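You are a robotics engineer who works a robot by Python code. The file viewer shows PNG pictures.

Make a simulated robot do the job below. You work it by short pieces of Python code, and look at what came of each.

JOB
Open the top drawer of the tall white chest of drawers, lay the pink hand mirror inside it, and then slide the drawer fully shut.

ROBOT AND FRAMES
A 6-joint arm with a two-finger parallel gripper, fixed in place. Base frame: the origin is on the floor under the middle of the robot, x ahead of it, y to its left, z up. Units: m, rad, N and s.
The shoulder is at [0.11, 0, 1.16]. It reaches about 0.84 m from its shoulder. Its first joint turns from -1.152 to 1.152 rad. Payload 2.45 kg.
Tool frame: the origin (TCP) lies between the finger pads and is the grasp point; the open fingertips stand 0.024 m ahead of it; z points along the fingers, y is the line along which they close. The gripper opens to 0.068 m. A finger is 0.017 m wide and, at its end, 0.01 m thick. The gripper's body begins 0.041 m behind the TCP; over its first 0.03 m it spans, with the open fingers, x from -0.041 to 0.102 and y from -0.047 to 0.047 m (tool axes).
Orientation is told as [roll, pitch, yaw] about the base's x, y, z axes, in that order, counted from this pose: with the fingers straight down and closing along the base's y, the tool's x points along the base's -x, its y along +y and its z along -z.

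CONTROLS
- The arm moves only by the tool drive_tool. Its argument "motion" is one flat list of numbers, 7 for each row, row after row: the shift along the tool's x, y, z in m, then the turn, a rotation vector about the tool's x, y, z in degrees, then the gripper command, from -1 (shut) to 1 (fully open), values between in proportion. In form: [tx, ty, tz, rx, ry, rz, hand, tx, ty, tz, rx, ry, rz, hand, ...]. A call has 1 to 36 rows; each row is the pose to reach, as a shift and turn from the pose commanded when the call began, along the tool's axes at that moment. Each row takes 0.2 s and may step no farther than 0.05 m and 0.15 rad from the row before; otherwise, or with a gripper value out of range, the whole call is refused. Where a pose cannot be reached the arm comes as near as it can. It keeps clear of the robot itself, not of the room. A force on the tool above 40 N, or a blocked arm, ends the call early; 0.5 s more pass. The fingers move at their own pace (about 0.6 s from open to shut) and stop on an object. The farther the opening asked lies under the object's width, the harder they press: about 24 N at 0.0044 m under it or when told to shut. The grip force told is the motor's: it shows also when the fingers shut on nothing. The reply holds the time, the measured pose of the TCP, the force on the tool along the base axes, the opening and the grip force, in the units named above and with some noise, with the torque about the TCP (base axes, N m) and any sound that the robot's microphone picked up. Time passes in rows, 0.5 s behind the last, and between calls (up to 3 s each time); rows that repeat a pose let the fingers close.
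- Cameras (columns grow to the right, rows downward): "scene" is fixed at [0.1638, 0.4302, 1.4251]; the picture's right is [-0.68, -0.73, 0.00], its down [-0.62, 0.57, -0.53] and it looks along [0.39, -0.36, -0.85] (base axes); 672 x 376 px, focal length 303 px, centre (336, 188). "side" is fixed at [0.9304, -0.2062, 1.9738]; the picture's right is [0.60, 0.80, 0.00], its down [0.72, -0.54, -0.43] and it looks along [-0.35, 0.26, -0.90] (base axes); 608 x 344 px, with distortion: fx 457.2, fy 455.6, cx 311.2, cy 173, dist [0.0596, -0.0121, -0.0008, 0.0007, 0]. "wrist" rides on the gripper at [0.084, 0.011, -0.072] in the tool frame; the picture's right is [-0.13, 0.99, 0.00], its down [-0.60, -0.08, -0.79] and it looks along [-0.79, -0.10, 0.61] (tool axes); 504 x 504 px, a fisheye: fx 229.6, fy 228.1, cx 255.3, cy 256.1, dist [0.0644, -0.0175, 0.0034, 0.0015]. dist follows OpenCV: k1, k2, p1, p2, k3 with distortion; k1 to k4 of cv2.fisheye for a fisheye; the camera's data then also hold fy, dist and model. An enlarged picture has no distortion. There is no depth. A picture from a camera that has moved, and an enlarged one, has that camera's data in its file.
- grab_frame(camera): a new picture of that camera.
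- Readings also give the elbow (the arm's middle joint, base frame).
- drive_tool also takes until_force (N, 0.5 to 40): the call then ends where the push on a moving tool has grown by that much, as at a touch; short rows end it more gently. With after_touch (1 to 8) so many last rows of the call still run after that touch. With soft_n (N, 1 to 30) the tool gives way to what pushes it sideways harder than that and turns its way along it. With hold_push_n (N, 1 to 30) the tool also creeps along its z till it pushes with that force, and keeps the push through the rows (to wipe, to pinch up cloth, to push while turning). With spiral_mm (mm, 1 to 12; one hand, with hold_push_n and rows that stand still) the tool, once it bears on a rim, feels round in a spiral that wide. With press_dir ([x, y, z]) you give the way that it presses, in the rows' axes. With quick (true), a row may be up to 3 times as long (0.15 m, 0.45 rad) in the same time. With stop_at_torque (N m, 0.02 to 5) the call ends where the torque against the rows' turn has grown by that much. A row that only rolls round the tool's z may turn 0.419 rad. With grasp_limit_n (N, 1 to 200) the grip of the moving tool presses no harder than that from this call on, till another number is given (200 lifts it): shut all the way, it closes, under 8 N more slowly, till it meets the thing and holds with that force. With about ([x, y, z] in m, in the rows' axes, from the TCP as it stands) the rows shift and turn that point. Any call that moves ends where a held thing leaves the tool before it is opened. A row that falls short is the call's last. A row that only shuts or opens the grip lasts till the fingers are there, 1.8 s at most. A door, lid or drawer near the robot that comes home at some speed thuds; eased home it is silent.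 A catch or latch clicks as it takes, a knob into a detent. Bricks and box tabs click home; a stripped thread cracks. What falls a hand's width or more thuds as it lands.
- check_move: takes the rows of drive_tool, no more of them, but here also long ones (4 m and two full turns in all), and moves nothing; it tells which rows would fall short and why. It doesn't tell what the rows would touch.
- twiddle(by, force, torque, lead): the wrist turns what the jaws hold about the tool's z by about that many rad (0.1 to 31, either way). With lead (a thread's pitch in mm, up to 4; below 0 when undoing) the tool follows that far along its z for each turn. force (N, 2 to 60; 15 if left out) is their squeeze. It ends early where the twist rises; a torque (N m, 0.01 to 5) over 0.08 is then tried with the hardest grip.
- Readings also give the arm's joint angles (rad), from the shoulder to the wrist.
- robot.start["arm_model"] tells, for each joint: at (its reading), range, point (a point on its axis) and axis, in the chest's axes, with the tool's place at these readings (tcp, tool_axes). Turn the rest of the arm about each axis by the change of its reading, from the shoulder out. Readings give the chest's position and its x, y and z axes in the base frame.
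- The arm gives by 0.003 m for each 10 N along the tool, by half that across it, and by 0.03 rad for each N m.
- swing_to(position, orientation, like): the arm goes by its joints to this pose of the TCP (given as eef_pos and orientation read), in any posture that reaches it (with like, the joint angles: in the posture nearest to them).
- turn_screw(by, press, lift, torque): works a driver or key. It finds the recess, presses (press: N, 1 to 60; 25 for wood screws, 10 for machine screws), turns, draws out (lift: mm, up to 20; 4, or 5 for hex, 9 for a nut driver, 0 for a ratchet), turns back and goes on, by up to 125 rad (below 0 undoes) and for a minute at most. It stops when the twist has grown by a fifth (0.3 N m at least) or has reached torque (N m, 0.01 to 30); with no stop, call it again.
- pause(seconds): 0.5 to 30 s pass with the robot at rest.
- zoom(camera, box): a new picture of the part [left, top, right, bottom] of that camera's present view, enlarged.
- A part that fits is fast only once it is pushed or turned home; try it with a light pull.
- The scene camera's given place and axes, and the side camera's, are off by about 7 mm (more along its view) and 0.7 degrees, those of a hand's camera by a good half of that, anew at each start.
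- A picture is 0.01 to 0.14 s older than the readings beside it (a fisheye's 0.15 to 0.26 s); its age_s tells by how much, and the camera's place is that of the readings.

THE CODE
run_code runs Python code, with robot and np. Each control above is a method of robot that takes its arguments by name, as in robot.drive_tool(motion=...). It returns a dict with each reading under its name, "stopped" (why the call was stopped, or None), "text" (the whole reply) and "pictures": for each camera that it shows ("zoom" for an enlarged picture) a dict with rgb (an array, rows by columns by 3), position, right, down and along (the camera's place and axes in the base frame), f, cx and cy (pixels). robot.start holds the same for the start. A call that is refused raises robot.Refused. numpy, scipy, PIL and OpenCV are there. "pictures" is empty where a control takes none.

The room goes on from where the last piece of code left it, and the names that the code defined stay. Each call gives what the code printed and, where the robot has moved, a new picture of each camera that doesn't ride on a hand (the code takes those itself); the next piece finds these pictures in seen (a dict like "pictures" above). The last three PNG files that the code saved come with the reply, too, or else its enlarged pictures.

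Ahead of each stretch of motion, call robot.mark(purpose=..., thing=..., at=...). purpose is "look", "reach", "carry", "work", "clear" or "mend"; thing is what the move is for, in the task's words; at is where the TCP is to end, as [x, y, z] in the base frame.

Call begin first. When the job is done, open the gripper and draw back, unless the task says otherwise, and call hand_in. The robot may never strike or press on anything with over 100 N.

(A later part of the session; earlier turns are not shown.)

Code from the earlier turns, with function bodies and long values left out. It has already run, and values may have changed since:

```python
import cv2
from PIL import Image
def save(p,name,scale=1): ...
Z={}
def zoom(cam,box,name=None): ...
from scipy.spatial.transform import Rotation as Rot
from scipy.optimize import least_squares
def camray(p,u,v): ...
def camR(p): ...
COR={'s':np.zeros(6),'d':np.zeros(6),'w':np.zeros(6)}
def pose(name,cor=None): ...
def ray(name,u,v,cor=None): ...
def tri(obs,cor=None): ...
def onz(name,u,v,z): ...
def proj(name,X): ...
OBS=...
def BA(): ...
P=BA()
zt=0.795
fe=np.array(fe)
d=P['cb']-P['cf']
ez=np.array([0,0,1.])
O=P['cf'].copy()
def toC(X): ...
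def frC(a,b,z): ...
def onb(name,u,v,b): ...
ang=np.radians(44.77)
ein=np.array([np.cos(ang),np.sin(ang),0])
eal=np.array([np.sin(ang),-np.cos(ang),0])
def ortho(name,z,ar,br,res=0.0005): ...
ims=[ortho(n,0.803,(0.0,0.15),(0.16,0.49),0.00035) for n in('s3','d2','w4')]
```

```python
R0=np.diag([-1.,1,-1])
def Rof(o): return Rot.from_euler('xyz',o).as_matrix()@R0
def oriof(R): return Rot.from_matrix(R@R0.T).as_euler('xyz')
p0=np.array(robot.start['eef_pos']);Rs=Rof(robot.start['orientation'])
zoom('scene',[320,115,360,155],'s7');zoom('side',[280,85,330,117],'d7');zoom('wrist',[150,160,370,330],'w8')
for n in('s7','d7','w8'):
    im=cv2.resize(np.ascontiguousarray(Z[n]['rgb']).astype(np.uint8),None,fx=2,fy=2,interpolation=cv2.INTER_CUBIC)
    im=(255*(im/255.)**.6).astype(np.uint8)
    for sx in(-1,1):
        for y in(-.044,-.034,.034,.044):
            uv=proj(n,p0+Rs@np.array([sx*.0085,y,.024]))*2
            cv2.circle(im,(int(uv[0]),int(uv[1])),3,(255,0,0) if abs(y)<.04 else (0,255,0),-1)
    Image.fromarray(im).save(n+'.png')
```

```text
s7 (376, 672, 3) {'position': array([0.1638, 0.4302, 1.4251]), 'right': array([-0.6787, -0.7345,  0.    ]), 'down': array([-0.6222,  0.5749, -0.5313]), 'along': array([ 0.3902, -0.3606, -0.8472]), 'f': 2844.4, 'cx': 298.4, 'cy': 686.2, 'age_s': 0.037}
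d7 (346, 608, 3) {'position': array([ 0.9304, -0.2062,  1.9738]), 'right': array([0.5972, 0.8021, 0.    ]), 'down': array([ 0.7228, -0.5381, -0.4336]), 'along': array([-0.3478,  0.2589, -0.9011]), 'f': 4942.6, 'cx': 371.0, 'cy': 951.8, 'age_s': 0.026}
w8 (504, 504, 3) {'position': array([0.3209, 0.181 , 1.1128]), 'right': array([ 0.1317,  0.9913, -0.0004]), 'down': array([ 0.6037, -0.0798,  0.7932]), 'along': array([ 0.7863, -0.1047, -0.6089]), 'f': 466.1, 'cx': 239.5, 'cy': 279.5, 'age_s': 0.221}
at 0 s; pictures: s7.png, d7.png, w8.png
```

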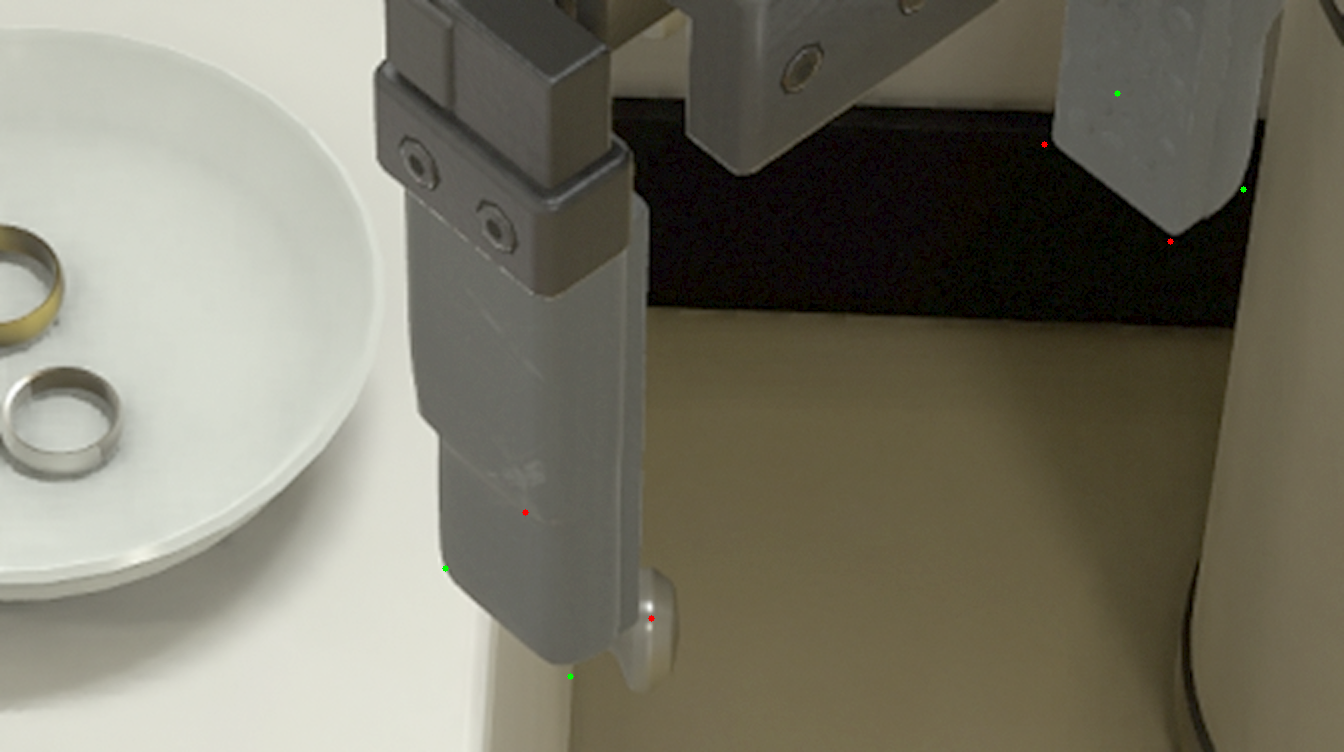

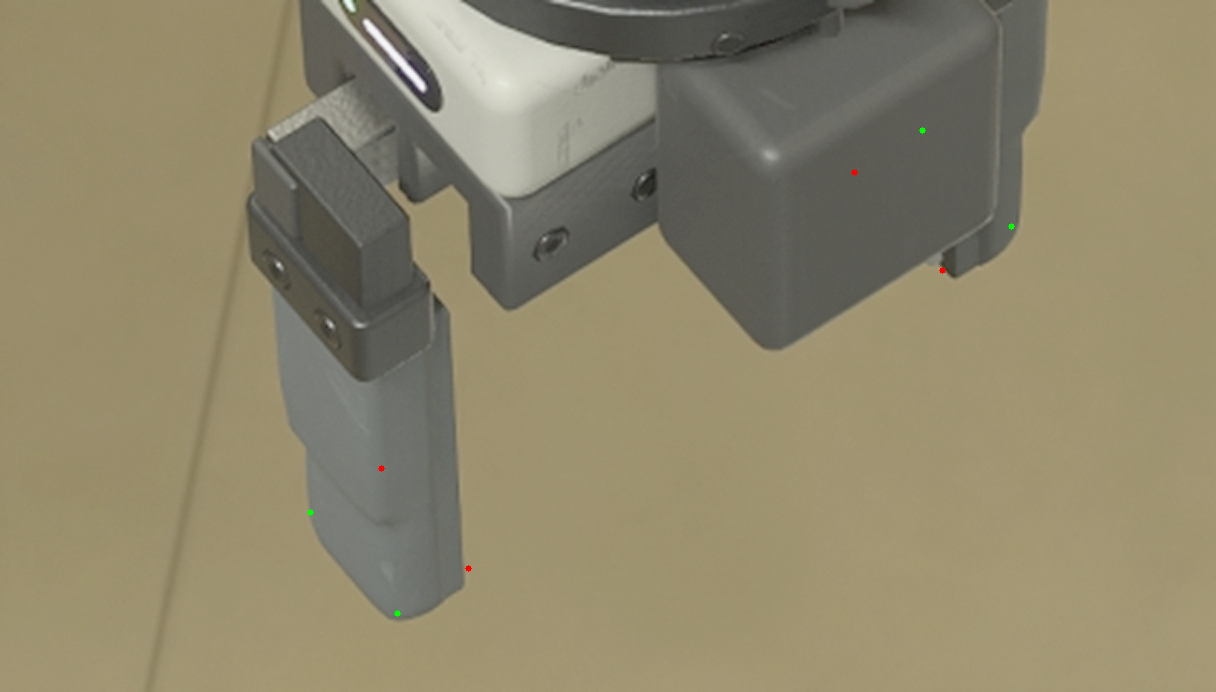

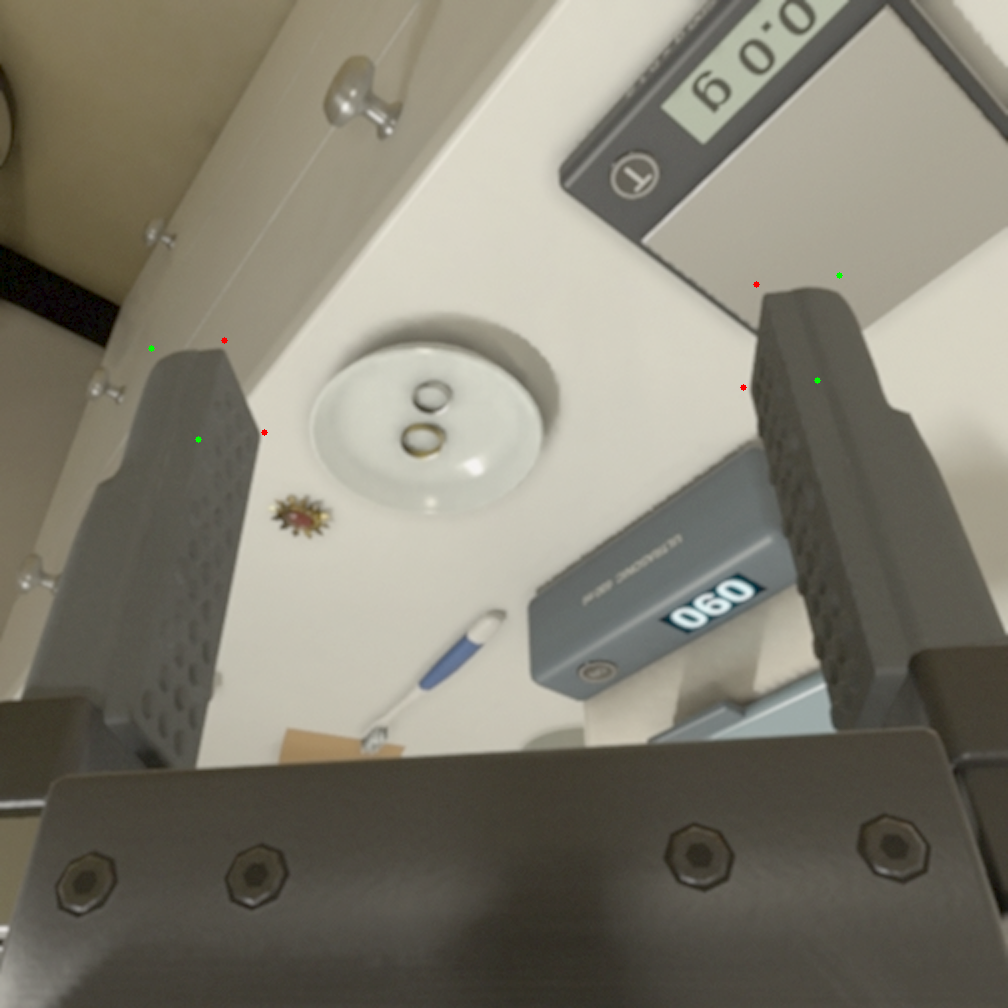

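```python
AM=robot.start['arm_model'];CH=np.array(robot.start['chest position'])
qa=np.array(AM['at']);PT=np.array(AM['point']);AX=np.array(AM['axis']);RG=np.array(AM['range']);J=[0,1,3,4,5,6]
def fk(q,pts=False):
    R=np.eye(3);t=np.zeros(3);out={}
    for j in J:
        out[j]=R@PT[j]+t+CH
        Rj=Rot.from_rotvec(AX[j]/np.linalg.norm(AX[j])*(q[j]-qa[j])).as_matrix()
        t=R@(PT[j]-Rj@PT[j])+t;R=R@Rj
    p=R@np.array(AM['tcp'])+t+CH;Rt=R@np.array(AM['tool_axes']).T
    return (p,Rt,out) if pts else (p,Rt)
def ik(p,R,q0):
    def f(x):
        q=np.zeros(7);q[J]=x;pp,RR=fk(q)
        return np.concatenate([pp-p,.3*Rot.from_matrix(RR@R.T).as_rotvec()])
    s=least_squares(f,np.clip(np.array(q0)[J],RG[J,0]+1e-4,RG[J,1]-1e-4),bounds=(RG[J,0],RG[J,1]))
    q=np.zeros(7);q[J]=s.x;return q,np.linalg.norm(s.fun)
def Ryt(yaw,tilt): return Rof([0,-np.radians(tilt),np.radians(yaw)])
YC=44.77
K=P['k1'].copy();print(toC(K))
for tilt in(45,55,65):
    q=qa.copy();R=Ryt(YC,tilt);print(tilt,R[:,2])
    for pull in(0,.1,.2,.26,.32):
        q,e=ik(K-.006*R[:,2]-pull*ein,R,q);o=fk(q,True)[2];print(pull,q,round(e,4),'elb',toC(o[3]),'wr',toC(o[5]))
for b in(.27,.29,.305):
  for tilt in(5,10,15,20):
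    R=Ryt(YC-5.4,tilt);a=.0655+(b-.222)*.094
    p=frC(a,b,.80)-.02*R[:,2]
    q,e=ik(p,R,qa);print(b,tilt,q,round(e,4))
```

```text
[ 0.2378 -0.0129  0.6663]
45 [ 0.502   0.498  -0.7071]
0 [-0.0028  1.5423  0.      1.6533 -0.7427 -0.8247 -0.0518] 0.0 elb [ 0.2307 -0.1494  1.14  ] wr [ 0.2378 -0.1423  0.7957]
0.1 [ 0.2646  1.5541  0.      1.8207 -0.8778 -0.9198 -0.2542] 0.0 elb [ 0.2823 -0.2164  1.1363] wr [ 0.2378 -0.2423  0.7957]
0.2 [ 0.6462  1.5749  0.      1.897  -1.1361 -0.8815 -0.4293] 0.0 elb [ 0.3213 -0.3302  1.1296] wr [ 0.2378 -0.3423  0.7957]
0.26 [ 0.9055  1.5756  0.      1.8988 -1.3553 -0.8025 -0.4683] 0.0 elb [ 0.3224 -0.412   1.1294] wr [ 0.2378 -0.4023  0.7957]
0.32 [ 1.117   1.5616  0.      1.8706 -1.594  -0.7239 -0.4169] 0.0075 elb [ 0.308  -0.4774  1.1339] wr [ 0.2408 -0.4547  0.7968]
55 [ 0.5815  0.5769 -0.5736]
0 [ 0.0432  1.6191  0.      1.6109 -0.7828 -1.0215 -0.0762] 0.0 elb [ 0.2391 -0.1615  1.1157] wr [ 0.2378 -0.1628  0.7713]
0.1 [ 0.3339  1.6348  0.      1.7597 -0.9808 -1.0872 -0.2568] 0.0 elb [ 0.2901 -0.2371  1.1107] wr [ 0.2378 -0.2628  0.7713]
0.2 [ 0.7343  1.6515  0.      1.8169 -1.3001 -1.0139 -0.3874] 0.0 elb [ 0.3208 -0.3581  1.1055] wr [ 0.2378 -0.3628  0.7713]
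0.26 [ 0.9922  1.6482  0.      1.8074 -1.5455 -0.9319 -0.3866] 0.0 elb [ 0.3151 -0.4385  1.1065] wr [ 0.2378 -0.4228  0.7713]
0.32 [ 1.117   1.6241  0.      1.7778 -1.7166 -0.8693 -0.3112] 0.0258 elb [ 0.3059 -0.4767  1.1141] wr [ 0.2483 -0.4573  0.7751]
65 [ 0.6434  0.6383 -0.4226]
0 [ 0.0819  1.7077  0.      1.5382 -0.83   -1.2038 -0.085 ] 0.0 elb [ 0.2433 -0.1739  1.088 ] wr [ 0.2378 -0.1788  0.7436]
0.1 [ 0.3913  1.724   0.      1.6735 -1.0795 -1.2453 -0.2489] 0.0 elb [ 0.2924 -0.2557  1.0829] wr [ 0.2378 -0.2788  0.7436]
0.2 [ 0.8036  1.7362  0.      1.7161 -1.4422 -1.1526 -0.3413] 0.0 elb [ 0.3156 -0.3797  1.0792] wr [ 0.2378 -0.3788  0.7436]
0.26 [ 1.0577  1.7305  0.      1.6979 -1.6969 -1.0779 -0.3149] 0.0 elb [ 0.305  -0.4571  1.0809] wr [ 0.2378 -0.4388  0.7436]
0.32 [ 1.117   1.7022  0.      1.6661 -1.808  -1.0355 -0.2347] 0.0407 elb [ 0.3017 -0.4752  1.0897] wr [ 0.2549 -0.4595  0.7488]
0.27 5 [-0.6851  1.5484  0.      0.5299  0.0002  0.9759 -0.0021] 0.0
0.27 10 [-0.6851  1.449   0.      0.7402  0.0005  0.7778 -0.0023] 0.0
0.27 15 [-0.685   1.3856  0.      0.8862  0.0009  0.6079 -0.0028] 0.0
0.27 20 [-0.685   1.341   0.      1.0012  0.0017  0.4502 -0.0035] 0.0
0.29 5 [-0.6852  1.7274  0.      0.1734  0.0002  1.1406 -0.002 ] 0.0079
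0.29 10 [-0.6852  1.5849  0.      0.4639  0.0004  0.9181 -0.0022] 0.0
0.29 15 [-0.6851  1.4778  0.      0.6932  0.0008  0.7087 -0.0025] 0.0
0.29 20 [-0.685   1.4152  0.      0.8417  0.0014  0.5356 -0.0031] 0.0
0.305 5 [-0.6853  1.7239  0.      0.1734  0.0002  1.1237 -0.0019] 0.0206
0.305 10 [-0.6852  1.7315  0.      0.1734  0.0004  1.0515 -0.002 ] 0.0067
0.305 15 [-0.6852  1.5836  0.      0.4783  0.0007  0.8178 -0.0023] 0.0
0.305 20 [-0.6851  1.4868  0.      0.6919  0.0012  0.6138 -0.0028] 0.0
at 0 s; pictures: none, as the robot has not moved
```

```python
from scipy.spatial.transform import Slerp
ST={'p':p0.copy(),'R':Rs.copy(),'g':1.0,'q':np.array(robot.start['joint angles'])}
def rows_of(path):
    m=[]
    for p,R,g in path:
        m+=list(ST['R'].T@(p-ST['p']))+list(np.degrees(Rot.from_matrix(ST['R'].T@R).as_rotvec()))+[float(np.clip(g,-1,1))]
    return [float(x) for x in m]
def ease(n,a=.25,b=.3):
    t=(np.arange(n*20)+.5)/(n*20);v=np.minimum(1,np.minimum(t/a if a else 1,(1-t)/b if b else 1));v=np.sin(v*np.pi/2)
    s=np.cumsum(v);return (s/s[-1])[19::20]
def bez(C,t):
    C=[np.array(c,float) for c in C]
    while len(C)>1: C=[(1-t)*C[i]+t*C[i+1] for i in range(len(C)-1)]
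    return C[0]
def sm(x): x=np.clip(x,0,1);return x*x*(3-2*x)
def curve(ctrl,R1,g1,n,rot=None,grip=(0,1),a=.25,b=.3):
    C=[ST['p']]+list(ctrl);ts=np.linspace(0,1,400);pts=np.array([bez(C,t) for t in ts])
    L=np.concatenate([[0],np.cumsum(np.linalg.norm(np.diff(pts,axis=0),axis=1))]);L=L/max(L[-1],1e-9)
    sl=Slerp([0,1],Rot.from_matrix([ST['R'],R1]));out=[]
    for s in ease(n,a,b):
        u=s if rot is None else sm((s-rot[0])/(rot[1]-rot[0]))
        out.append((bez(C,np.interp(s,L,ts)),sl(min(1,u)).as_matrix(),ST['g']+(g1-ST['g'])*np.clip((s-grip[0])/(grip[1]-grip[0]),0,1)))
    return out
def steps(path):
    pp=[(ST['p'],ST['R'],0)]+path
    return max(np.linalg.norm(a[0]-b[0]) for a,b in zip(pp,pp[1:])),max(Rot.from_matrix(a[1].T@b[1]).magnitude() for a,b in zip(pp,pp[1:]))
def show(r):
    p=np.array(r['eef_pos']);F=np.array(r['wrist_force'])
    print(r['text']);print('chest coords',toC(p),'F(a,b,z)',np.array([F@eal,F@ein,F[2]]),'err',p-ST['p'])
def go(path,**kw):
    r=robot.drive_tool(motion=rows_of(path),**kw)
    if r['stopped'] or 'soft_n' in kw or 'hold_push_n' in kw: ST.update(p=np.array(r['eef_pos']),R=Rof(r['orientation']))
    else: ST.update(p=path[-1][0].copy(),R=path[-1][1].copy())
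    ST['g']=path[-1][2];ST['q']=np.array(r['joint angles']);ST['last']=r
    show(r);return r
HP=np.array([[x,y,z] for x in(-.0085,.0085) for y in(-.045,.045) for z in(.024,-.04)]+[[x,y,z] for x in(-.047,.045) for y in(-.05,.05) for z in(-.041,-.12,-.2)]+[[x,y,z] for x in(.07,.105) for y in(-.01,.03) for z in(-.055,-.1)])
def preview(path,every=2):
    q=ST['q'];print('steps',steps(path))
    for i,(p,R,g) in enumerate(path):
        q,e=ik(p,R,q);H=np.array([toC(p+R@h) for h in HP])
        if i%every==0 or i==len(path)-1: print(i,toC(p),'min',H.min(0),'max',H.max(0),'q',np.round(q[J],2),round(e,4))
    print(robot.check_move(motion=rows_of(path))['text'])
Rk=Ryt(YC,55)
pre=K-0.056*Rk[:,2]
path=curve([frC(.16,-.11,.92),K-0.16*Rk[:,2],pre],Rk,1,16)
preview(path)
```

```text
steps (np.float64(0.031180914228790792), 0.09525690614471115)
0 [ 0.0962 -0.0472  1.0361] min [ 0.001  -0.1308  1.0117] max [0.1646 0.0208 1.237 ] q [-0.52  0.23  2.23 -0.    0.67  0.51] 0.0
2 [ 0.1149 -0.0642  1.0014] min [ 0.0209 -0.1619  0.9747] max [ 0.1817 -0.0012  1.2073] q [-0.45  0.26  2.35 -0.    0.41  0.37] 0.0
4 [ 0.1416 -0.0847  0.9498] min [ 0.0521 -0.2     0.921 ] max [ 0.2057 -0.0306  1.1584] q [-0.33  0.39  2.46  1.13  0.05 -1.  ] 0.0
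6 [ 0.1682 -0.1002  0.8956] min [ 0.085  -0.2381  0.866 ] max [ 0.2294 -0.0571  1.1015] q [-0.17  0.63  2.48  2.73  0.39 -2.88] 0.0
8 [ 0.1938 -0.1088  0.8394] min [ 0.1138 -0.2668  0.8105] max [ 0.2519 -0.0752  1.0371] q [ 0.01  0.89  2.37  2.55  0.65 -3.  ] 0.0162
10 [ 0.2171 -0.1067  0.7818] min [ 0.145  -0.2807  0.7531] max [ 0.272  -0.0761  0.9662] q [ 0.15  1.13  2.14  2.28  0.77 -3.  ] 0.0419
12 [ 0.2336 -0.0876  0.7287] min [ 0.173  -0.2723  0.6845] max [ 0.2856 -0.0603  0.8963] q [ 0.2   1.37  1.86  2.11  0.88 -3.  ] 0.053
14 [ 0.2377 -0.0628  0.7014] min [ 0.1864 -0.252   0.6481] max [ 0.288  -0.038   0.8564] q [ 0.18  1.51  1.68  2.07  0.95 -3.  ] 0.0539
15 [ 0.2378 -0.0588  0.6984] min [ 0.1878 -0.2484  0.644 ] max [ 0.2878 -0.0342  0.8516] q [ 0.18  1.52  1.66  2.07  0.96 -3.  ] 0.0538
would fall short: row 5, 6, 7, 8, 9, 10, 11, 12, 13, 14, 15, 16 (row 5: the arm can't take that pose from this posture; short by 0.007 m and 0.017 rad; another posture of the arm reaches the last pose)
at 0 s; pictures: scene, side
```

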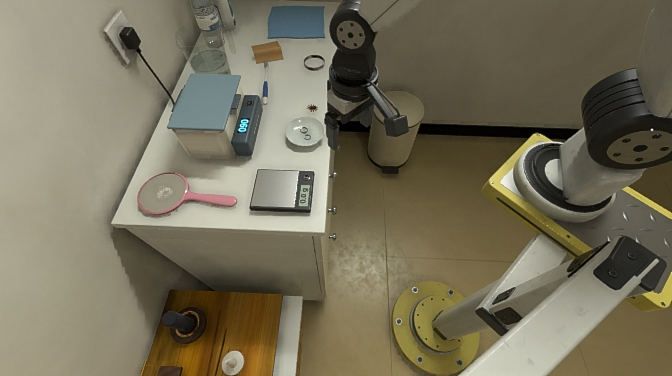

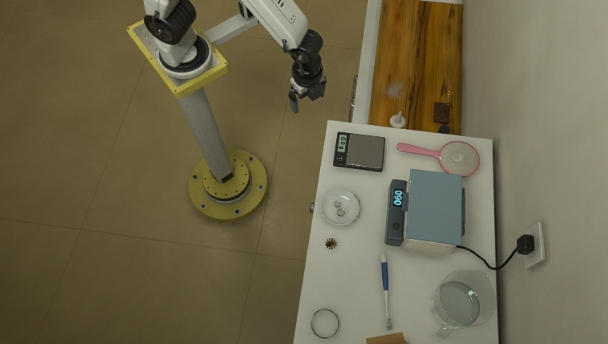

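```python
qk,e=ik(pre,Rk,np.array([0.04,1.6,0,1.6,-.8,-1.0,-.08]));print(qk,e)
def clear_chest(p,R):
    H=np.array([toC(p+R@h) for h in HP])
    d=np.maximum(0,np.stack([-H[:,0],-H[:,1],H[:,2]-0.82],1))
    return np.linalg.norm(d,axis=1).min()
for s in np.linspace(0,1,11):
    q=qa+(qk-qa)*s;p,R,o=fk(q,True);print(round(s,1),toC(p),np.degrees(oriof(R)).round(),round(clear_chest(p,R),3),'elb',toC(o[3]))
```

```text
[ 0.1482  1.5328  0.      1.781  -0.8461 -1.069  -0.1574] 5.567791483322061e-13
0.0 [ 0.0941 -0.0451  1.0398] [ 0. -0.  0.] 0.196 elb [ 0.0329 -0.2793  1.4618]
0.1 [ 0.1335 -0.0233  1.0051] [-0. -6.  4.] 0.16 elb [ 0.0515 -0.2447  1.4463]
0.2 [ 0.1702 -0.0071  0.969 ] [ -1. -11.   9.] 0.123 elb [ 0.074  -0.2145  1.4259]
0.3 [0.2026 0.0033 0.9317] [ -1. -16.  14.] 0.085 elb [ 0.0993 -0.1896  1.401 ]
0.4 [0.2294 0.0082 0.8934] [ -2. -20.  20.] 0.047 elb [ 0.1265 -0.1705  1.372 ]
0.5 [0.2496 0.0078 0.855 ] [ -2. -25.  26.] 0.008 elb [ 0.1543 -0.1577  1.3394]
0.6 [0.2623 0.0023 0.8173] [ -2. -30.  31.] 0.0 elb [ 0.1816 -0.1513  1.3037]
0.7 [ 0.2673 -0.0076  0.7815] [ -2. -35.  36.] 0.0 elb [ 0.2072 -0.1514  1.2655]
0.8 [ 0.2644 -0.0216  0.7489] [ -1. -41.  40.] 0.0 elb [ 0.2299 -0.1574  1.2256]
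0.9 [ 0.2544 -0.0389  0.7209] [ -1. -48.  43.] 0.014 elb [ 0.2485 -0.169   1.1845]
1.0 [ 0.2378 -0.0588  0.6984] [ -0. -55.  45.] 0.034 elb [ 0.2623 -0.1854  1.143 ]
at 0 s; pictures: none, as the robot has not moved
```

```python
def jcurve(ctrl,R1,g1,n,qguess,rot=(0,1),grip=(0,1),a=.25,b=.3,lin=.5):
    C=[ST['p']]+list(ctrl);ts=np.linspace(0,1,400);pts=np.array([bez(C,t) for t in ts])
    L=np.concatenate([[0],np.cumsum(np.linalg.norm(np.diff(pts,axis=0),axis=1))]);print('len',L[-1]);L=L/L[-1]
    q0,_=ik(ST['p'],ST['R'],ST['q']);q1,e=ik(C[-1],R1,qguess);assert e<1e-4
    q=q0.copy();out=[]
    for s in ease(n,a,b):
        x=np.clip((s-rot[0])/(rot[1]-rot[0]),0,1);u=lin*x+(1-lin)*sm(x)
        p=bez(C,np.interp(s,L,ts));q[4:]=q0[4:]+(q1[4:]-q0[4:])*u
        def f(x):
            qq=q.copy();qq[[0,1,3]]=x;return fk(qq)[0]-p
        q[[0,1,3]]=least_squares(f,q[[0,1,3]]).x
        R=Rot.from_matrix(fk(q)[1]).as_matrix()
        out.append((p,R,ST['g']+(g1-ST['g'])*np.clip((s-grip[0])/(grip[1]-grip[0]),0,1)))
    return out
path=jcurve([frC(.18,-.09,.92),K-0.16*Rk[:,2],pre],Rk,1,18,qk,rot=(0,.97),lin=.7)
preview(path,1)
```

```text
len 0.39649149709537695
steps (np.float64(0.027528055039421333), 0.11374635516520061)
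0 [ 0.0962 -0.0461  1.0372] min [ 0.0007 -0.128   1.013 ] max [0.1646 0.0225 1.2375] q [-0.52  0.23  2.22 -0.01  0.69  0.52] 0.0
1 [ 0.1036 -0.0501  1.0264] min [ 0.0077 -0.1339  1.0018] max [0.1714 0.0182 1.2278] q [-0.5   0.25  2.24 -0.03  0.64  0.5 ] 0.0
2 [ 0.1147 -0.0562  1.0097] min [ 0.0186 -0.1437  0.9845] max [0.1814 0.0113 1.2125] q [-0.48  0.28  2.27 -0.07  0.56  0.47] 0.0
3 [ 0.1277 -0.0636  0.9887] min [ 0.0326 -0.1566  0.9629] max [0.193  0.0024 1.1931] q [-0.44  0.33  2.3  -0.12  0.45  0.43] 0.0
4 [ 0.141  -0.0713  0.966 ] min [ 0.0485 -0.1709  0.9397] max [ 0.2046 -0.0076  1.1716] q [-0.4   0.38  2.33 -0.18  0.32  0.38] 0.0
5 [ 0.1537 -0.0786  0.9427] min [ 0.0654 -0.1852  0.9163] max [ 0.2158 -0.018   1.149 ] q [-0.35  0.45  2.35 -0.24  0.19  0.33] 0.0
6 [ 0.1658 -0.0855  0.9189] min [ 0.0804 -0.1989  0.8928] max [ 0.2265 -0.0286  1.1253] q [-0.29  0.53  2.37 -0.31  0.05  0.28] 0.0
7 [ 0.1774 -0.0916  0.8947] min [ 0.095  -0.2117  0.8692] max [ 0.2371 -0.0393  1.1004] q [-0.22  0.62  2.37 -0.38 -0.09  0.22] 0.0
8 [ 0.1884 -0.0969  0.87  ] min [ 0.1104 -0.2232  0.8438] max [ 0.2473 -0.0498  1.0759] q [-0.15  0.72  2.36 -0.45 -0.24  0.16] 0.0
9 [ 0.1988 -0.1009  0.8449] min [ 0.1257 -0.2331  0.8175] max [ 0.2573 -0.0597  1.0504] q [-0.08  0.83  2.33 -0.52 -0.38  0.11] 0.0
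10 [ 0.2086 -0.1033  0.8193] min [ 0.1398 -0.2424  0.7909] max [ 0.2667 -0.0687  1.0226] q [ 0.    0.94  2.28 -0.59 -0.53  0.05] 0.0
11 [ 0.2176 -0.1035  0.7933] min [ 0.1522 -0.2558  0.7646] max [ 0.2751 -0.0747  0.992 ] q [ 0.07  1.07  2.22 -0.65 -0.66  0.  ] 0.0
12 [ 0.2255 -0.1004  0.7671] min [ 0.1626 -0.2656  0.739 ] max [ 0.2821 -0.0719  0.9583] q [ 0.12  1.19  2.13 -0.71 -0.79 -0.05] 0.0
13 [ 0.2318 -0.0933  0.7425] min [ 0.1711 -0.2695  0.7092] max [ 0.2868 -0.0653  0.9231] q [ 0.16  1.31  2.03 -0.77 -0.9  -0.09] 0.0
14 [ 0.2357 -0.0824  0.7222] min [ 0.1781 -0.2666  0.6782] max [ 0.2887 -0.0556  0.8909] q [ 0.17  1.42  1.93 -0.81 -0.99 -0.13] 0.0
15 [ 0.2374 -0.0708  0.7083] min [ 0.1838 -0.2597  0.6564] max [ 0.2886 -0.0451  0.8661] q [ 0.17  1.49  1.84 -0.84 -1.06 -0.15] 0.0
16 [ 0.2378 -0.062   0.7008] min [ 0.1869 -0.2517  0.6467] max [ 0.288  -0.0372  0.8548] q [ 0.16  1.52  1.8  -0.85 -1.07 -0.16] 0.0
17 [ 0.2378 -0.0588  0.6984] min [ 0.1878 -0.2484  0.644 ] max [ 0.2878 -0.0342  0.8516] q [ 0.15  1.53  1.78 -0.85 -1.07 -0.16] 0.0
every row is in reach
at 0 s; pictures: scene, side
```

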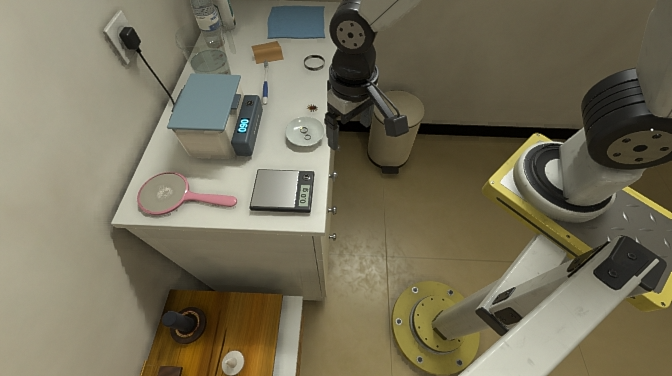

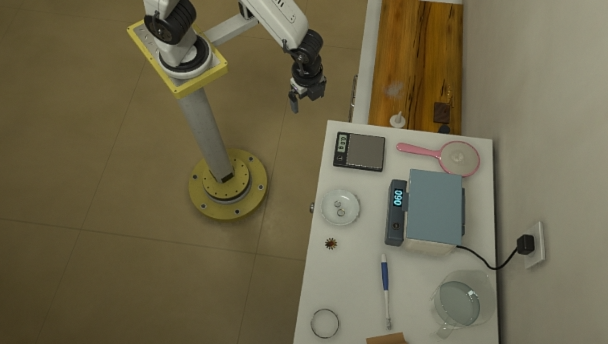

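```python
robot.mark(purpose='reach',thing='knob of the top drawer',at=[float(x) for x in K-0.006*Rk[:,2]])
r=go(path)
def wrist(name):
    p=robot.grab_frame(camera='wrist')['pictures']['wrist'];Z[name]=p;save(p,name+'.png',2);return p
wrist('wA')
zoom('wrist',[170,90,330,250],'wA1');print(proj('wA1',K))
```

```text
t: 4.1
eef_pos: [0.4976, 0.0599, 0.6975]
orientation: [-0.002, -0.96, 0.788]
wrist_force: [0.5, -0.2, -0.4]
wrist_torque: [0.0, -0.01, 0.01]
width: 0.0678
grasp_force: 0.1
joint angles: [0.15, 1.536, 0.0, 1.775, -0.852, -1.068, -0.157]
elbow: [0.426, -0.0455, 1.1421]
joints allow a turn about the tool's z of: [3.142, -2.793]
chest position: [0.1099, -0.001, 1.1596]
chest axes: [[1.0, 0.0, 0.0], [0.0, 1.0, 0.0], [0.0, 0.0, 1.0]]
chest coords [ 0.2376 -0.0573  0.6975] F(a,b,z) [ 0.4941  0.2141 -0.4   ] err [ 0.0009  0.0012 -0.0009]
wA1 (504, 504, 3) {'position': array([ 0.413 , -0.0085,  0.6708]), 'right': array([-0.6477,  0.7545,  0.1061]), 'down': array([-0.1595, -0.2705,  0.9494]), 'along': array([0.745 , 0.5979, 0.2956]), 'f': 577.5, 'cx': 269.6, 'cy': 519.3, 'age_s': 0.217}
[267.7012 313.4491]
at 4 s; pictures: scene, side, wA.png, wA1.png
```

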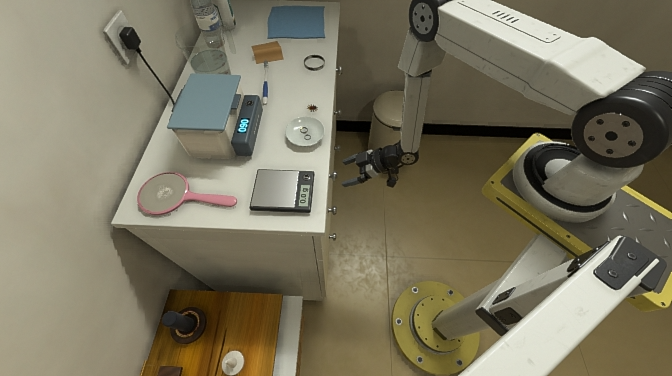

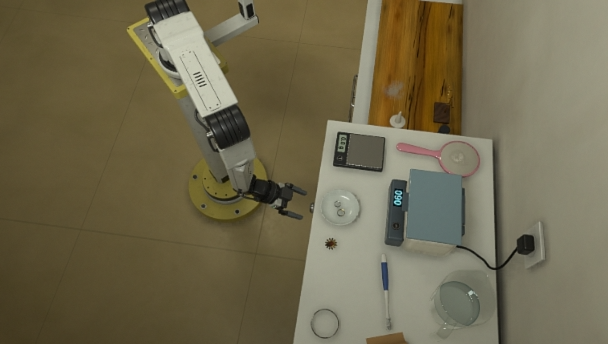

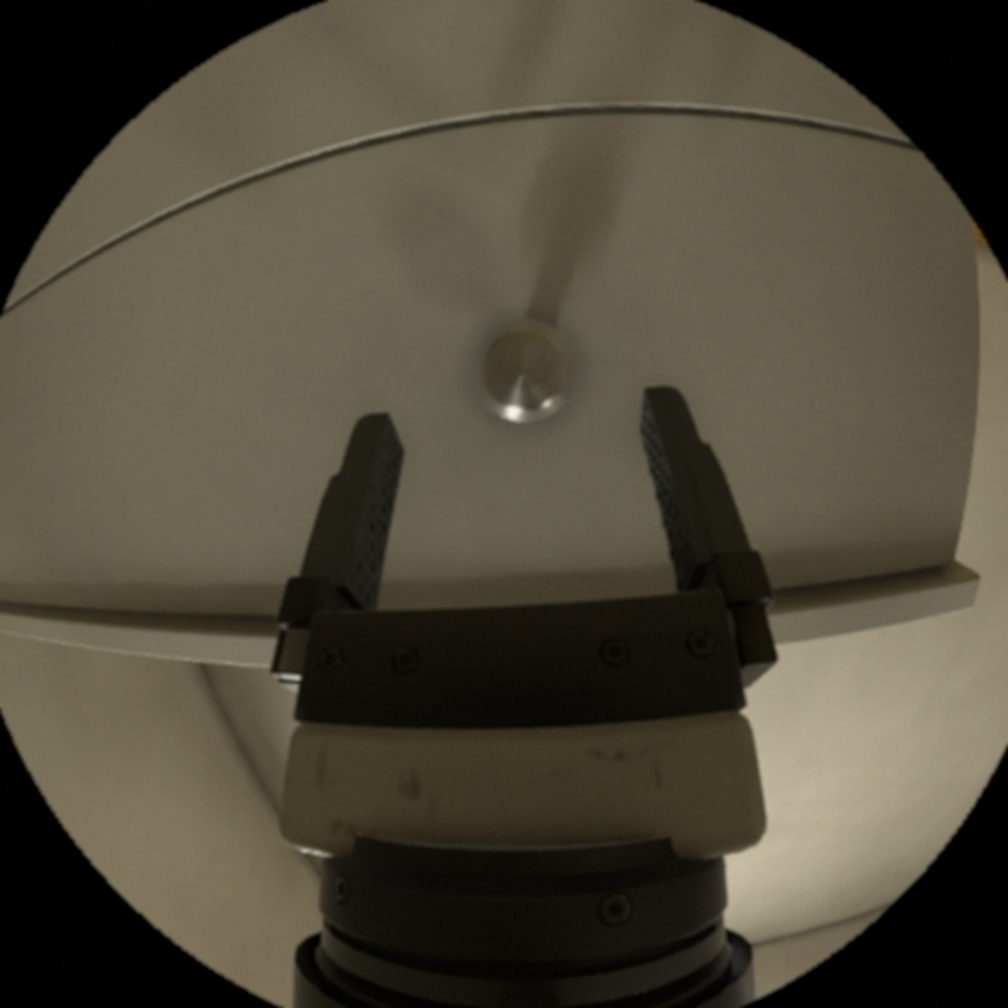

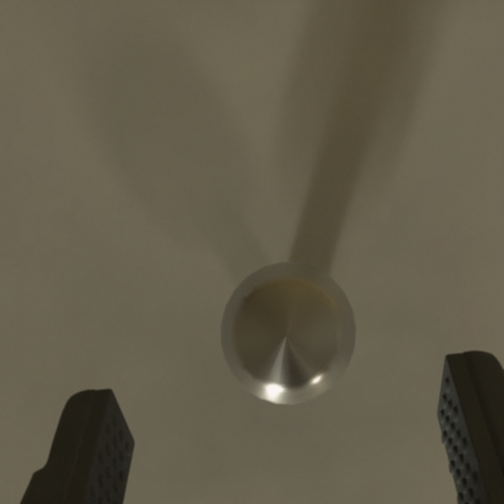

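```python
pA=np.array(r['eef_pos']);RA=Rof(r['orientation'])
print(toC(onb('wA1',288,334,-0.0135)))
zoom('scene',[320,150,390,195],'s8');zoom('side',[262,183,326,223],'d8')
def overlay(n,p,R,w=.068,extra=[]):
    im=cv2.resize(np.ascontiguousarray(Z[n]['rgb']).astype(np.uint8),None,fx=2,fy=2,interpolation=cv2.INTER_CUBIC)
    im=(255*(im/255.)**.6).astype(np.uint8)
    for sx in(-1,1):
        for y in(-w/2-.01,-w/2,w/2,w/2+.01):
            uv=proj(n,p+R@np.array([sx*.0085,y,.024]))*2
            cv2.circle(im,(int(uv[0]),int(uv[1])),3,(255,0,0) if abs(y)<w/2+.005 else (0,255,0),-1)
    for X in extra:
        uv=proj(n,X)*2;cv2.circle(im,(int(uv[0]),int(uv[1])),3,(0,0,255),-1)
    Image.fromarray(im).save(n+'.png')
for n in('s8','d8'): overlay(n,pA,RA,extra=[K])
```

```text
[ 0.2332 -0.0135  0.6717]
s8 (376, 672, 3) {'position': array([0.1639, 0.4302, 1.4251]), 'right': array([-0.6787, -0.7345,  0.    ]), 'down': array([-0.6222,  0.5749, -0.5313]), 'along': array([ 0.3902, -0.3606, -0.8472]), 'f': 2528.4, 'cx': 177.2, 'cy': 317.5, 'age_s': 0.033}
d8 (346, 608, 3) {'position': array([ 0.9304, -0.2062,  1.9738]), 'right': array([0.5972, 0.8021, 0.    ]), 'down': array([ 0.7228, -0.5381, -0.4336]), 'along': array([-0.3478,  0.2589, -0.9011]), 'f': 3936.3, 'cx': 451.9, 'cy': -86.3, 'age_s': 0.056}
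at 4 s; pictures: s8.png, d8.png
```

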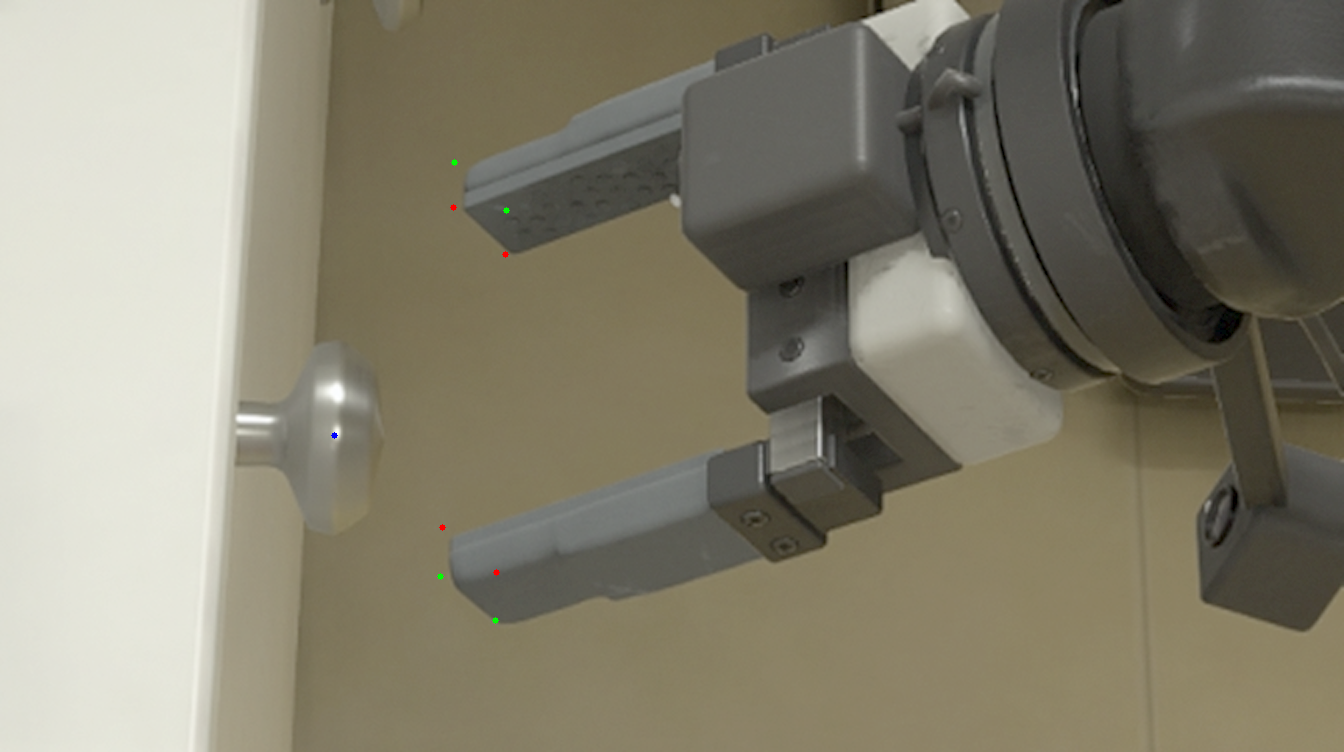

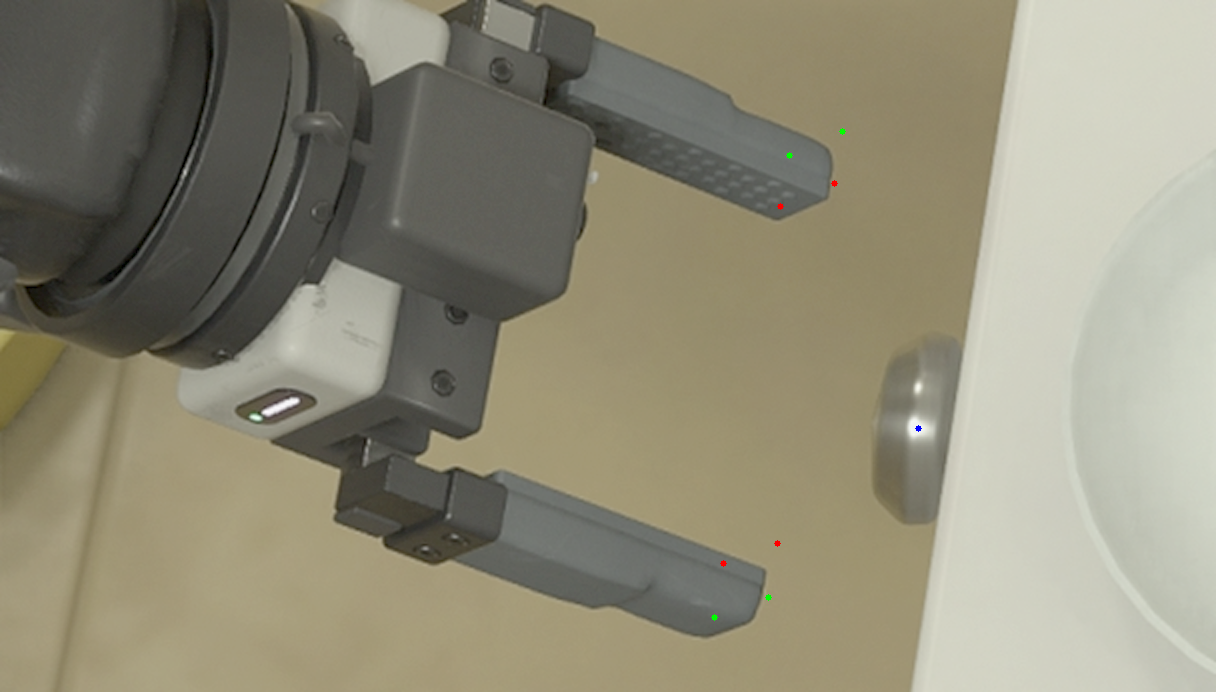

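```python
FT=[('s7',p0,Rs,-1,-1,1054,143),('s7',p0,Rs,1,-1,1174,236),('s7',p0,Rs,1,1,638,624),
('d7',p0,Rs,-1,-1,464,586),('d7',p0,Rs,-1,1,955,278),
('w8',p0,Rs,1,-1,222,349),('w8',p0,Rs,-1,-1,261,433),('w8',p0,Rs,1,1,764,294),('w8',p0,Rs,-1,1,751,388),
('s8',pA,RA,-1,-1,464,208),('s8',pA,RA,1,-1,513,254),('s8',pA,RA,-1,1,452,538),
('d8',pA,RA,-1,1,829,197),('d8',pA,RA,1,1,779,220),('d8',pA,RA,-1,-1,766,570)]
OBS['k1']=[('s8',333/2,437/2),('d8',924/2,428/2),('w2',250,405),('wA1',288,334)]
def BA():
    global O,FG
    keys=list(OBS)
    x0=np.concatenate([np.zeros(18)]+[tri(OBS[k])[0] for k in keys]+[[.0085,.035,.023]])
    def f(x):
        cor={'s':x[0:6],'d':x[6:12],'w':x[12:18]};P={k:x[18+3*i:21+3*i] for i,k in enumerate(keys)};h=x[-3:]
        r=list((h-[.0085,.0345,.0235])/.0007)
        for c,s in (('s',1),('d',1),('w',.55)):
            r+=list(cor[c][:3]/(np.array([.004,.004,.006])*s))+list(cor[c][3:]/(np.radians(.45)*s))
        for k in keys:
            for n,u,v in OBS[k]:
                o,d=ray(n,u,v,cor);e=P[k]-o;dist=np.linalg.norm(e)
                r+=list(np.cross(d,e)/max(0.0005,dist*1.2/Z[n]['f']))
        for n,p,R,sx,sy,u,v in FT:
            o,d=ray(n,u/2,v/2,cor);r+=list(np.cross(d,p+R@(h*[sx,sy,1])-o)/(.0004 if n[0]=='w' else .001))
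        r.append((P['cf'][2]-P['cb'][2])/.001)
        for k in('p2','p3','p4'): r.append((P[k][2]-P['p1'][2])/.0005)
        for k in('k2','k3'): r+=list((P[k][:2]-P['k1'][:2])/.0005)
        return np.array(r)
    s=least_squares(f,x0);x=s.x
    C=np.linalg.inv(s.jac.T@s.jac);sd=np.sqrt(np.diag(C))
    COR.update({'s':x[0:6],'d':x[6:12],'w':x[12:18]});FG=x[-3:]
    P={k:x[18+3*i:21+3*i] for i,k in enumerate(keys)}
    print('cost',s.cost,COR,FG)
    for i,k in enumerate(keys): print(k,P[k],toC(P[k]),sd[18+3*i:21+3*i],tri(OBS[k])[1])
    return P
P=BA()
zt=(P['cf'][2]+P['cb'][2])/2
fe=np.array([onz('d3',141,41,zt),onz('d3',95,345,zt),onz('d4',65,345,zt),onz('dfull',293.2,343,zt)]);print([toC(x) for x in fe])
print('face',toC(tri([('s2',291,226),('w2',310,261)])[0]))
```

```text
cost 19.881100394255576 {'s': array([ 0.0017,  0.0028, -0.0008, -0.0145,  0.0032, -0.0049]), 'd': array([ 0.0004,  0.0011,  0.0093, -0.0041, -0.0029,  0.0017]), 'w': array([-0.0015,  0.0017, -0.0007, -0.003 ,  0.007 ,  0.0004])} [0.008  0.0348 0.0228]
cf [0.3697 0.2686 0.7998] [-0.0006 -0.0011  0.7998] [0.0007 0.0007 0.0011] [0.0013 0.0001 0.0014]
cb [0.7086 0.6071 0.8002] [-0.0023  0.4778  0.8002] [0.0015 0.0016 0.0012] [0.0002 0.0002 0.0004]
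T [0.4998 0.2112 0.8184] [0.1317 0.0508 0.8184] [0.0006 0.0006 0.001 ] [0.0004 0.0001 0.0004]
p1 [0.4545 0.2841 0.8196] [0.0481 0.07   0.8196] [0.0006 0.0007 0.0008] [0.0007 0.0004 0.0006]
p2 [0.5251 0.2143 0.8196] [0.1474 0.0709 0.8196] [0.0006 0.0006 0.0009] [0.0003 0.0001 0.0003]
p3 [0.5235 0.3537 0.8195] [0.0473 0.168  0.8195] [0.0008 0.0008 0.0009] [0.0002 0.0008 0.001 ]
p4 [0.5938 0.2834 0.8196] [0.1467 0.1684 0.8196] [0.0008 0.0008 0.0009] [0.0004 0.0004]
gold [0.6269 0.1157 0.8074] [0.2891 0.0738 0.8074] [0.0008 0.0007 0.0011] [0.0005 0.0002 0.0006]
silv [0.6011 0.124  0.8068] [0.265  0.0613 0.8068] [0.0007 0.0007 0.001 ] [0.0005 0.0006 0.0006]
bro [0.6785 0.0415 0.803 ] [0.378  0.0582 0.803 ] [0.0009 0.0009 0.0011] [0.0003 0.0003 0.0002]
on [0.7518 0.1892 0.8639] [0.3249 0.2142 0.8639] [0.001  0.001  0.0011] [0.0001 0.0001]
k1 [0.5271 0.0937 0.6718] [ 0.2344 -0.0125  0.6718] [0.0005 0.0005 0.0006] [0.0001 0.0006 0.0004 0.001 ]
k2 [0.5272 0.0939 0.4506] [ 0.2344 -0.0124  0.4506] [0.0007 0.0007 0.0027] [0.0001 0.0001]
k3 [0.5271 0.0937 0.1994] [ 0.2344 -0.0126  0.1994] [0.0007 0.0007 0.0043] [0.0005 0.0005]
tb [0.7993 0.1186 0.8084] [0.4084 0.1982 0.8084] [0.0011 0.0011 0.0012] [0.0006 0.0004 0.0009]
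[array([-0.0003, -0.0013,  0.8   ]), array([ 0.1987, -0.0002,  0.8   ]), array([ 0.4552, -0.0001,  0.8   ]), array([0.6318, 0.0005, 0.8   ])]
face [0.2338 0.0114 0.4499]
at 4 s; pictures: none, as the robot has not moved
```

```python
YC=44.97;ang=np.radians(YC)
ein=np.array([np.cos(ang),np.sin(ang),0]); eal=np.array([np.sin(ang),-np.cos(ang),0])
O=P['cf'].copy();O[2]=0
K=P['k1'].copy();Rk=Ryt(YC,55)
binp,e=tri([('s1',424,76),('w1',96,325)]);print('bin lid',toC(binp),e)
assert binp[2]<0.48
G=K-0.006*Rk[:,2]-np.array([.0007,.0009,-.0006])
path=curve([G+(ST['p']-G)*.6+(K-0.056*Rk[:,2]-pre)*.5,G-0.015*Rk[:,2],G],Rk,1,6,a=.3,b=.45)
path+=[(G,Rk,-1)]
print(steps(path))
robot.mark(purpose='reach',thing='knob of the top drawer',at=[float(x) for x in G])
r=go(path)
wrist('wB');zoom('scene',[310,150,380,195],'s9');zoom('side',[272,183,336,223],'d9')
```

```text
bin lid [ 0.4586 -0.2023  0.7171] [0.0028 0.0028]
Traceback (most recent call last):
  File "code18", line 6, in <module>
    assert binp[2]<0.48
           ^^^^^^^^^^^^
AssertionError
at 4 s; pictures: none, as the robot has not moved
```

```python
o1,d1=ray('s1',424,76);o2,d2=ray('w1',96,325);print('angle between rays',np.degrees(np.arccos(d1@d2)))
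print('pedal',toC(onz('s2',524,75,.02)),'foot l/r',toC(onz('s1',385,128,.02)),toC(onz('s1',445,135,.02)))
for z in(.25,.3,.35,.4,.45,.55): print(z,toC(onz('s1',424,76,z)),toC(onz('w1',96,325,z)))
zoom('scene',[320,70,460,185],'s10')
```

```text
angle between rays 1.8403568539364803
pedal [ 0.7224 -0.3037  0.02  ] foot l/r [ 0.8706 -0.1871  0.02  ] [ 0.8459 -0.429   0.02  ]
0.25 [ 0.9369 -0.3097  0.25  ] [ 0.961  -0.3311  0.25  ]
0.3 [ 0.8858 -0.298   0.3   ] [ 0.9071 -0.3176  0.3   ]
0.35 [ 0.8348 -0.2862  0.35  ] [ 0.8532 -0.3041  0.35  ]
0.4 [ 0.7837 -0.2744  0.4   ] [ 0.7993 -0.2906  0.4   ]
0.45 [ 0.7326 -0.2626  0.45  ] [ 0.7453 -0.277   0.45  ]
0.55 [ 0.6305 -0.2391  0.55  ] [ 0.6375 -0.25    0.55  ]
s10 (376, 672, 3) {'position': array([0.1639, 0.4302, 1.4251]), 'right': array([-0.6787, -0.7345,  0.    ]), 'down': array([-0.6222,  0.5749, -0.5313]), 'along': array([ 0.3902, -0.3606, -0.8472]), 'f': 989.4, 'cx': 159.4, 'cy': 385.8, 'age_s': 0.033}
at 4 s; pictures: s10.png
```

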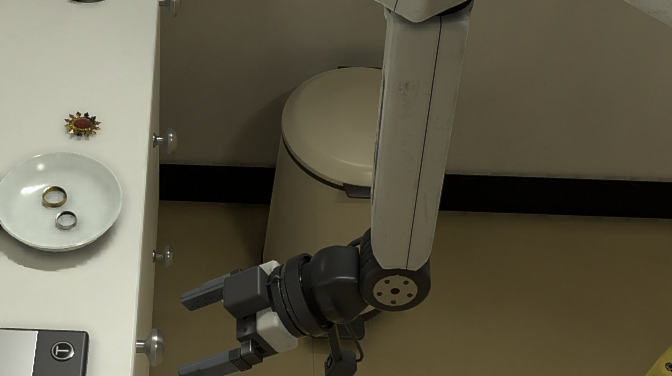

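```python
G=K-0.006*Rk[:,2]-np.array([.0007,.0009,-.0006])
path=curve([G-0.03*Rk[:,2],G],Rk,1,6,a=.3,b=.45)
path+=[(G,Rk,-1)]
print(steps(path))
robot.mark(purpose='reach',thing='knob of the top drawer',at=[float(x) for x in G])
r=go(path)
wrist('wB');zoom('scene',[310,150,380,195],'s9');zoom('side',[272,183,336,223],'d9')
```

```text
(np.float64(0.010631855520495727), 0.0007997040713214637)
t: 6.3
eef_pos: [0.5244, 0.0897, 0.6742]
orientation: [-0.001, -0.959, 0.782]
wrist_force: [1.7, -2.9, 0.0]
wrist_torque: [-0.02, 0.01, 0.01]
width: 0.0343
grasp_force: 24.3
joint angles: [0.04, 1.604, 0.0, 1.632, -0.775, -1.026, -0.084]
elbow: [0.4255, -0.0137, 1.1254]
joints allow a turn about the tool's z of: [2.967, -2.793]
chest position: [0.1099, -0.001, 1.1596]
chest axes: [[1.0, 0.0, 0.0], [0.0, 1.0, 0.0], [0.0, 0.0, 1.0]]
chest coords [ 0.2358 -0.017   0.6742] F(a,b,z) [ 3.2531 -0.8468  0.    ] err [ 0.0015  0.0003 -0.0016]
s9 (376, 672, 3) {'position': array([0.1639, 0.4301, 1.4251]), 'right': array([-0.6787, -0.7345,  0.    ]), 'down': array([-0.6222,  0.5749, -0.5313]), 'along': array([ 0.3902, -0.3606, -0.8472]), 'f': 2528.4, 'cx': 260.8, 'cy': 317.5, 'age_s': 0.047}
d9 (346, 608, 3) {'position': array([ 0.9304, -0.2062,  1.9738]), 'right': array([0.5972, 0.8021, 0.    ]), 'down': array([ 0.7228, -0.5381, -0.4336]), 'along': array([-0.3478,  0.2589, -0.9011]), 'f': 3936.3, 'cx': 366.0, 'cy': -86.3, 'age_s': 0.037}
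at 6 s; pictures: scene, side, wB.png, s9.png, d9.png
```

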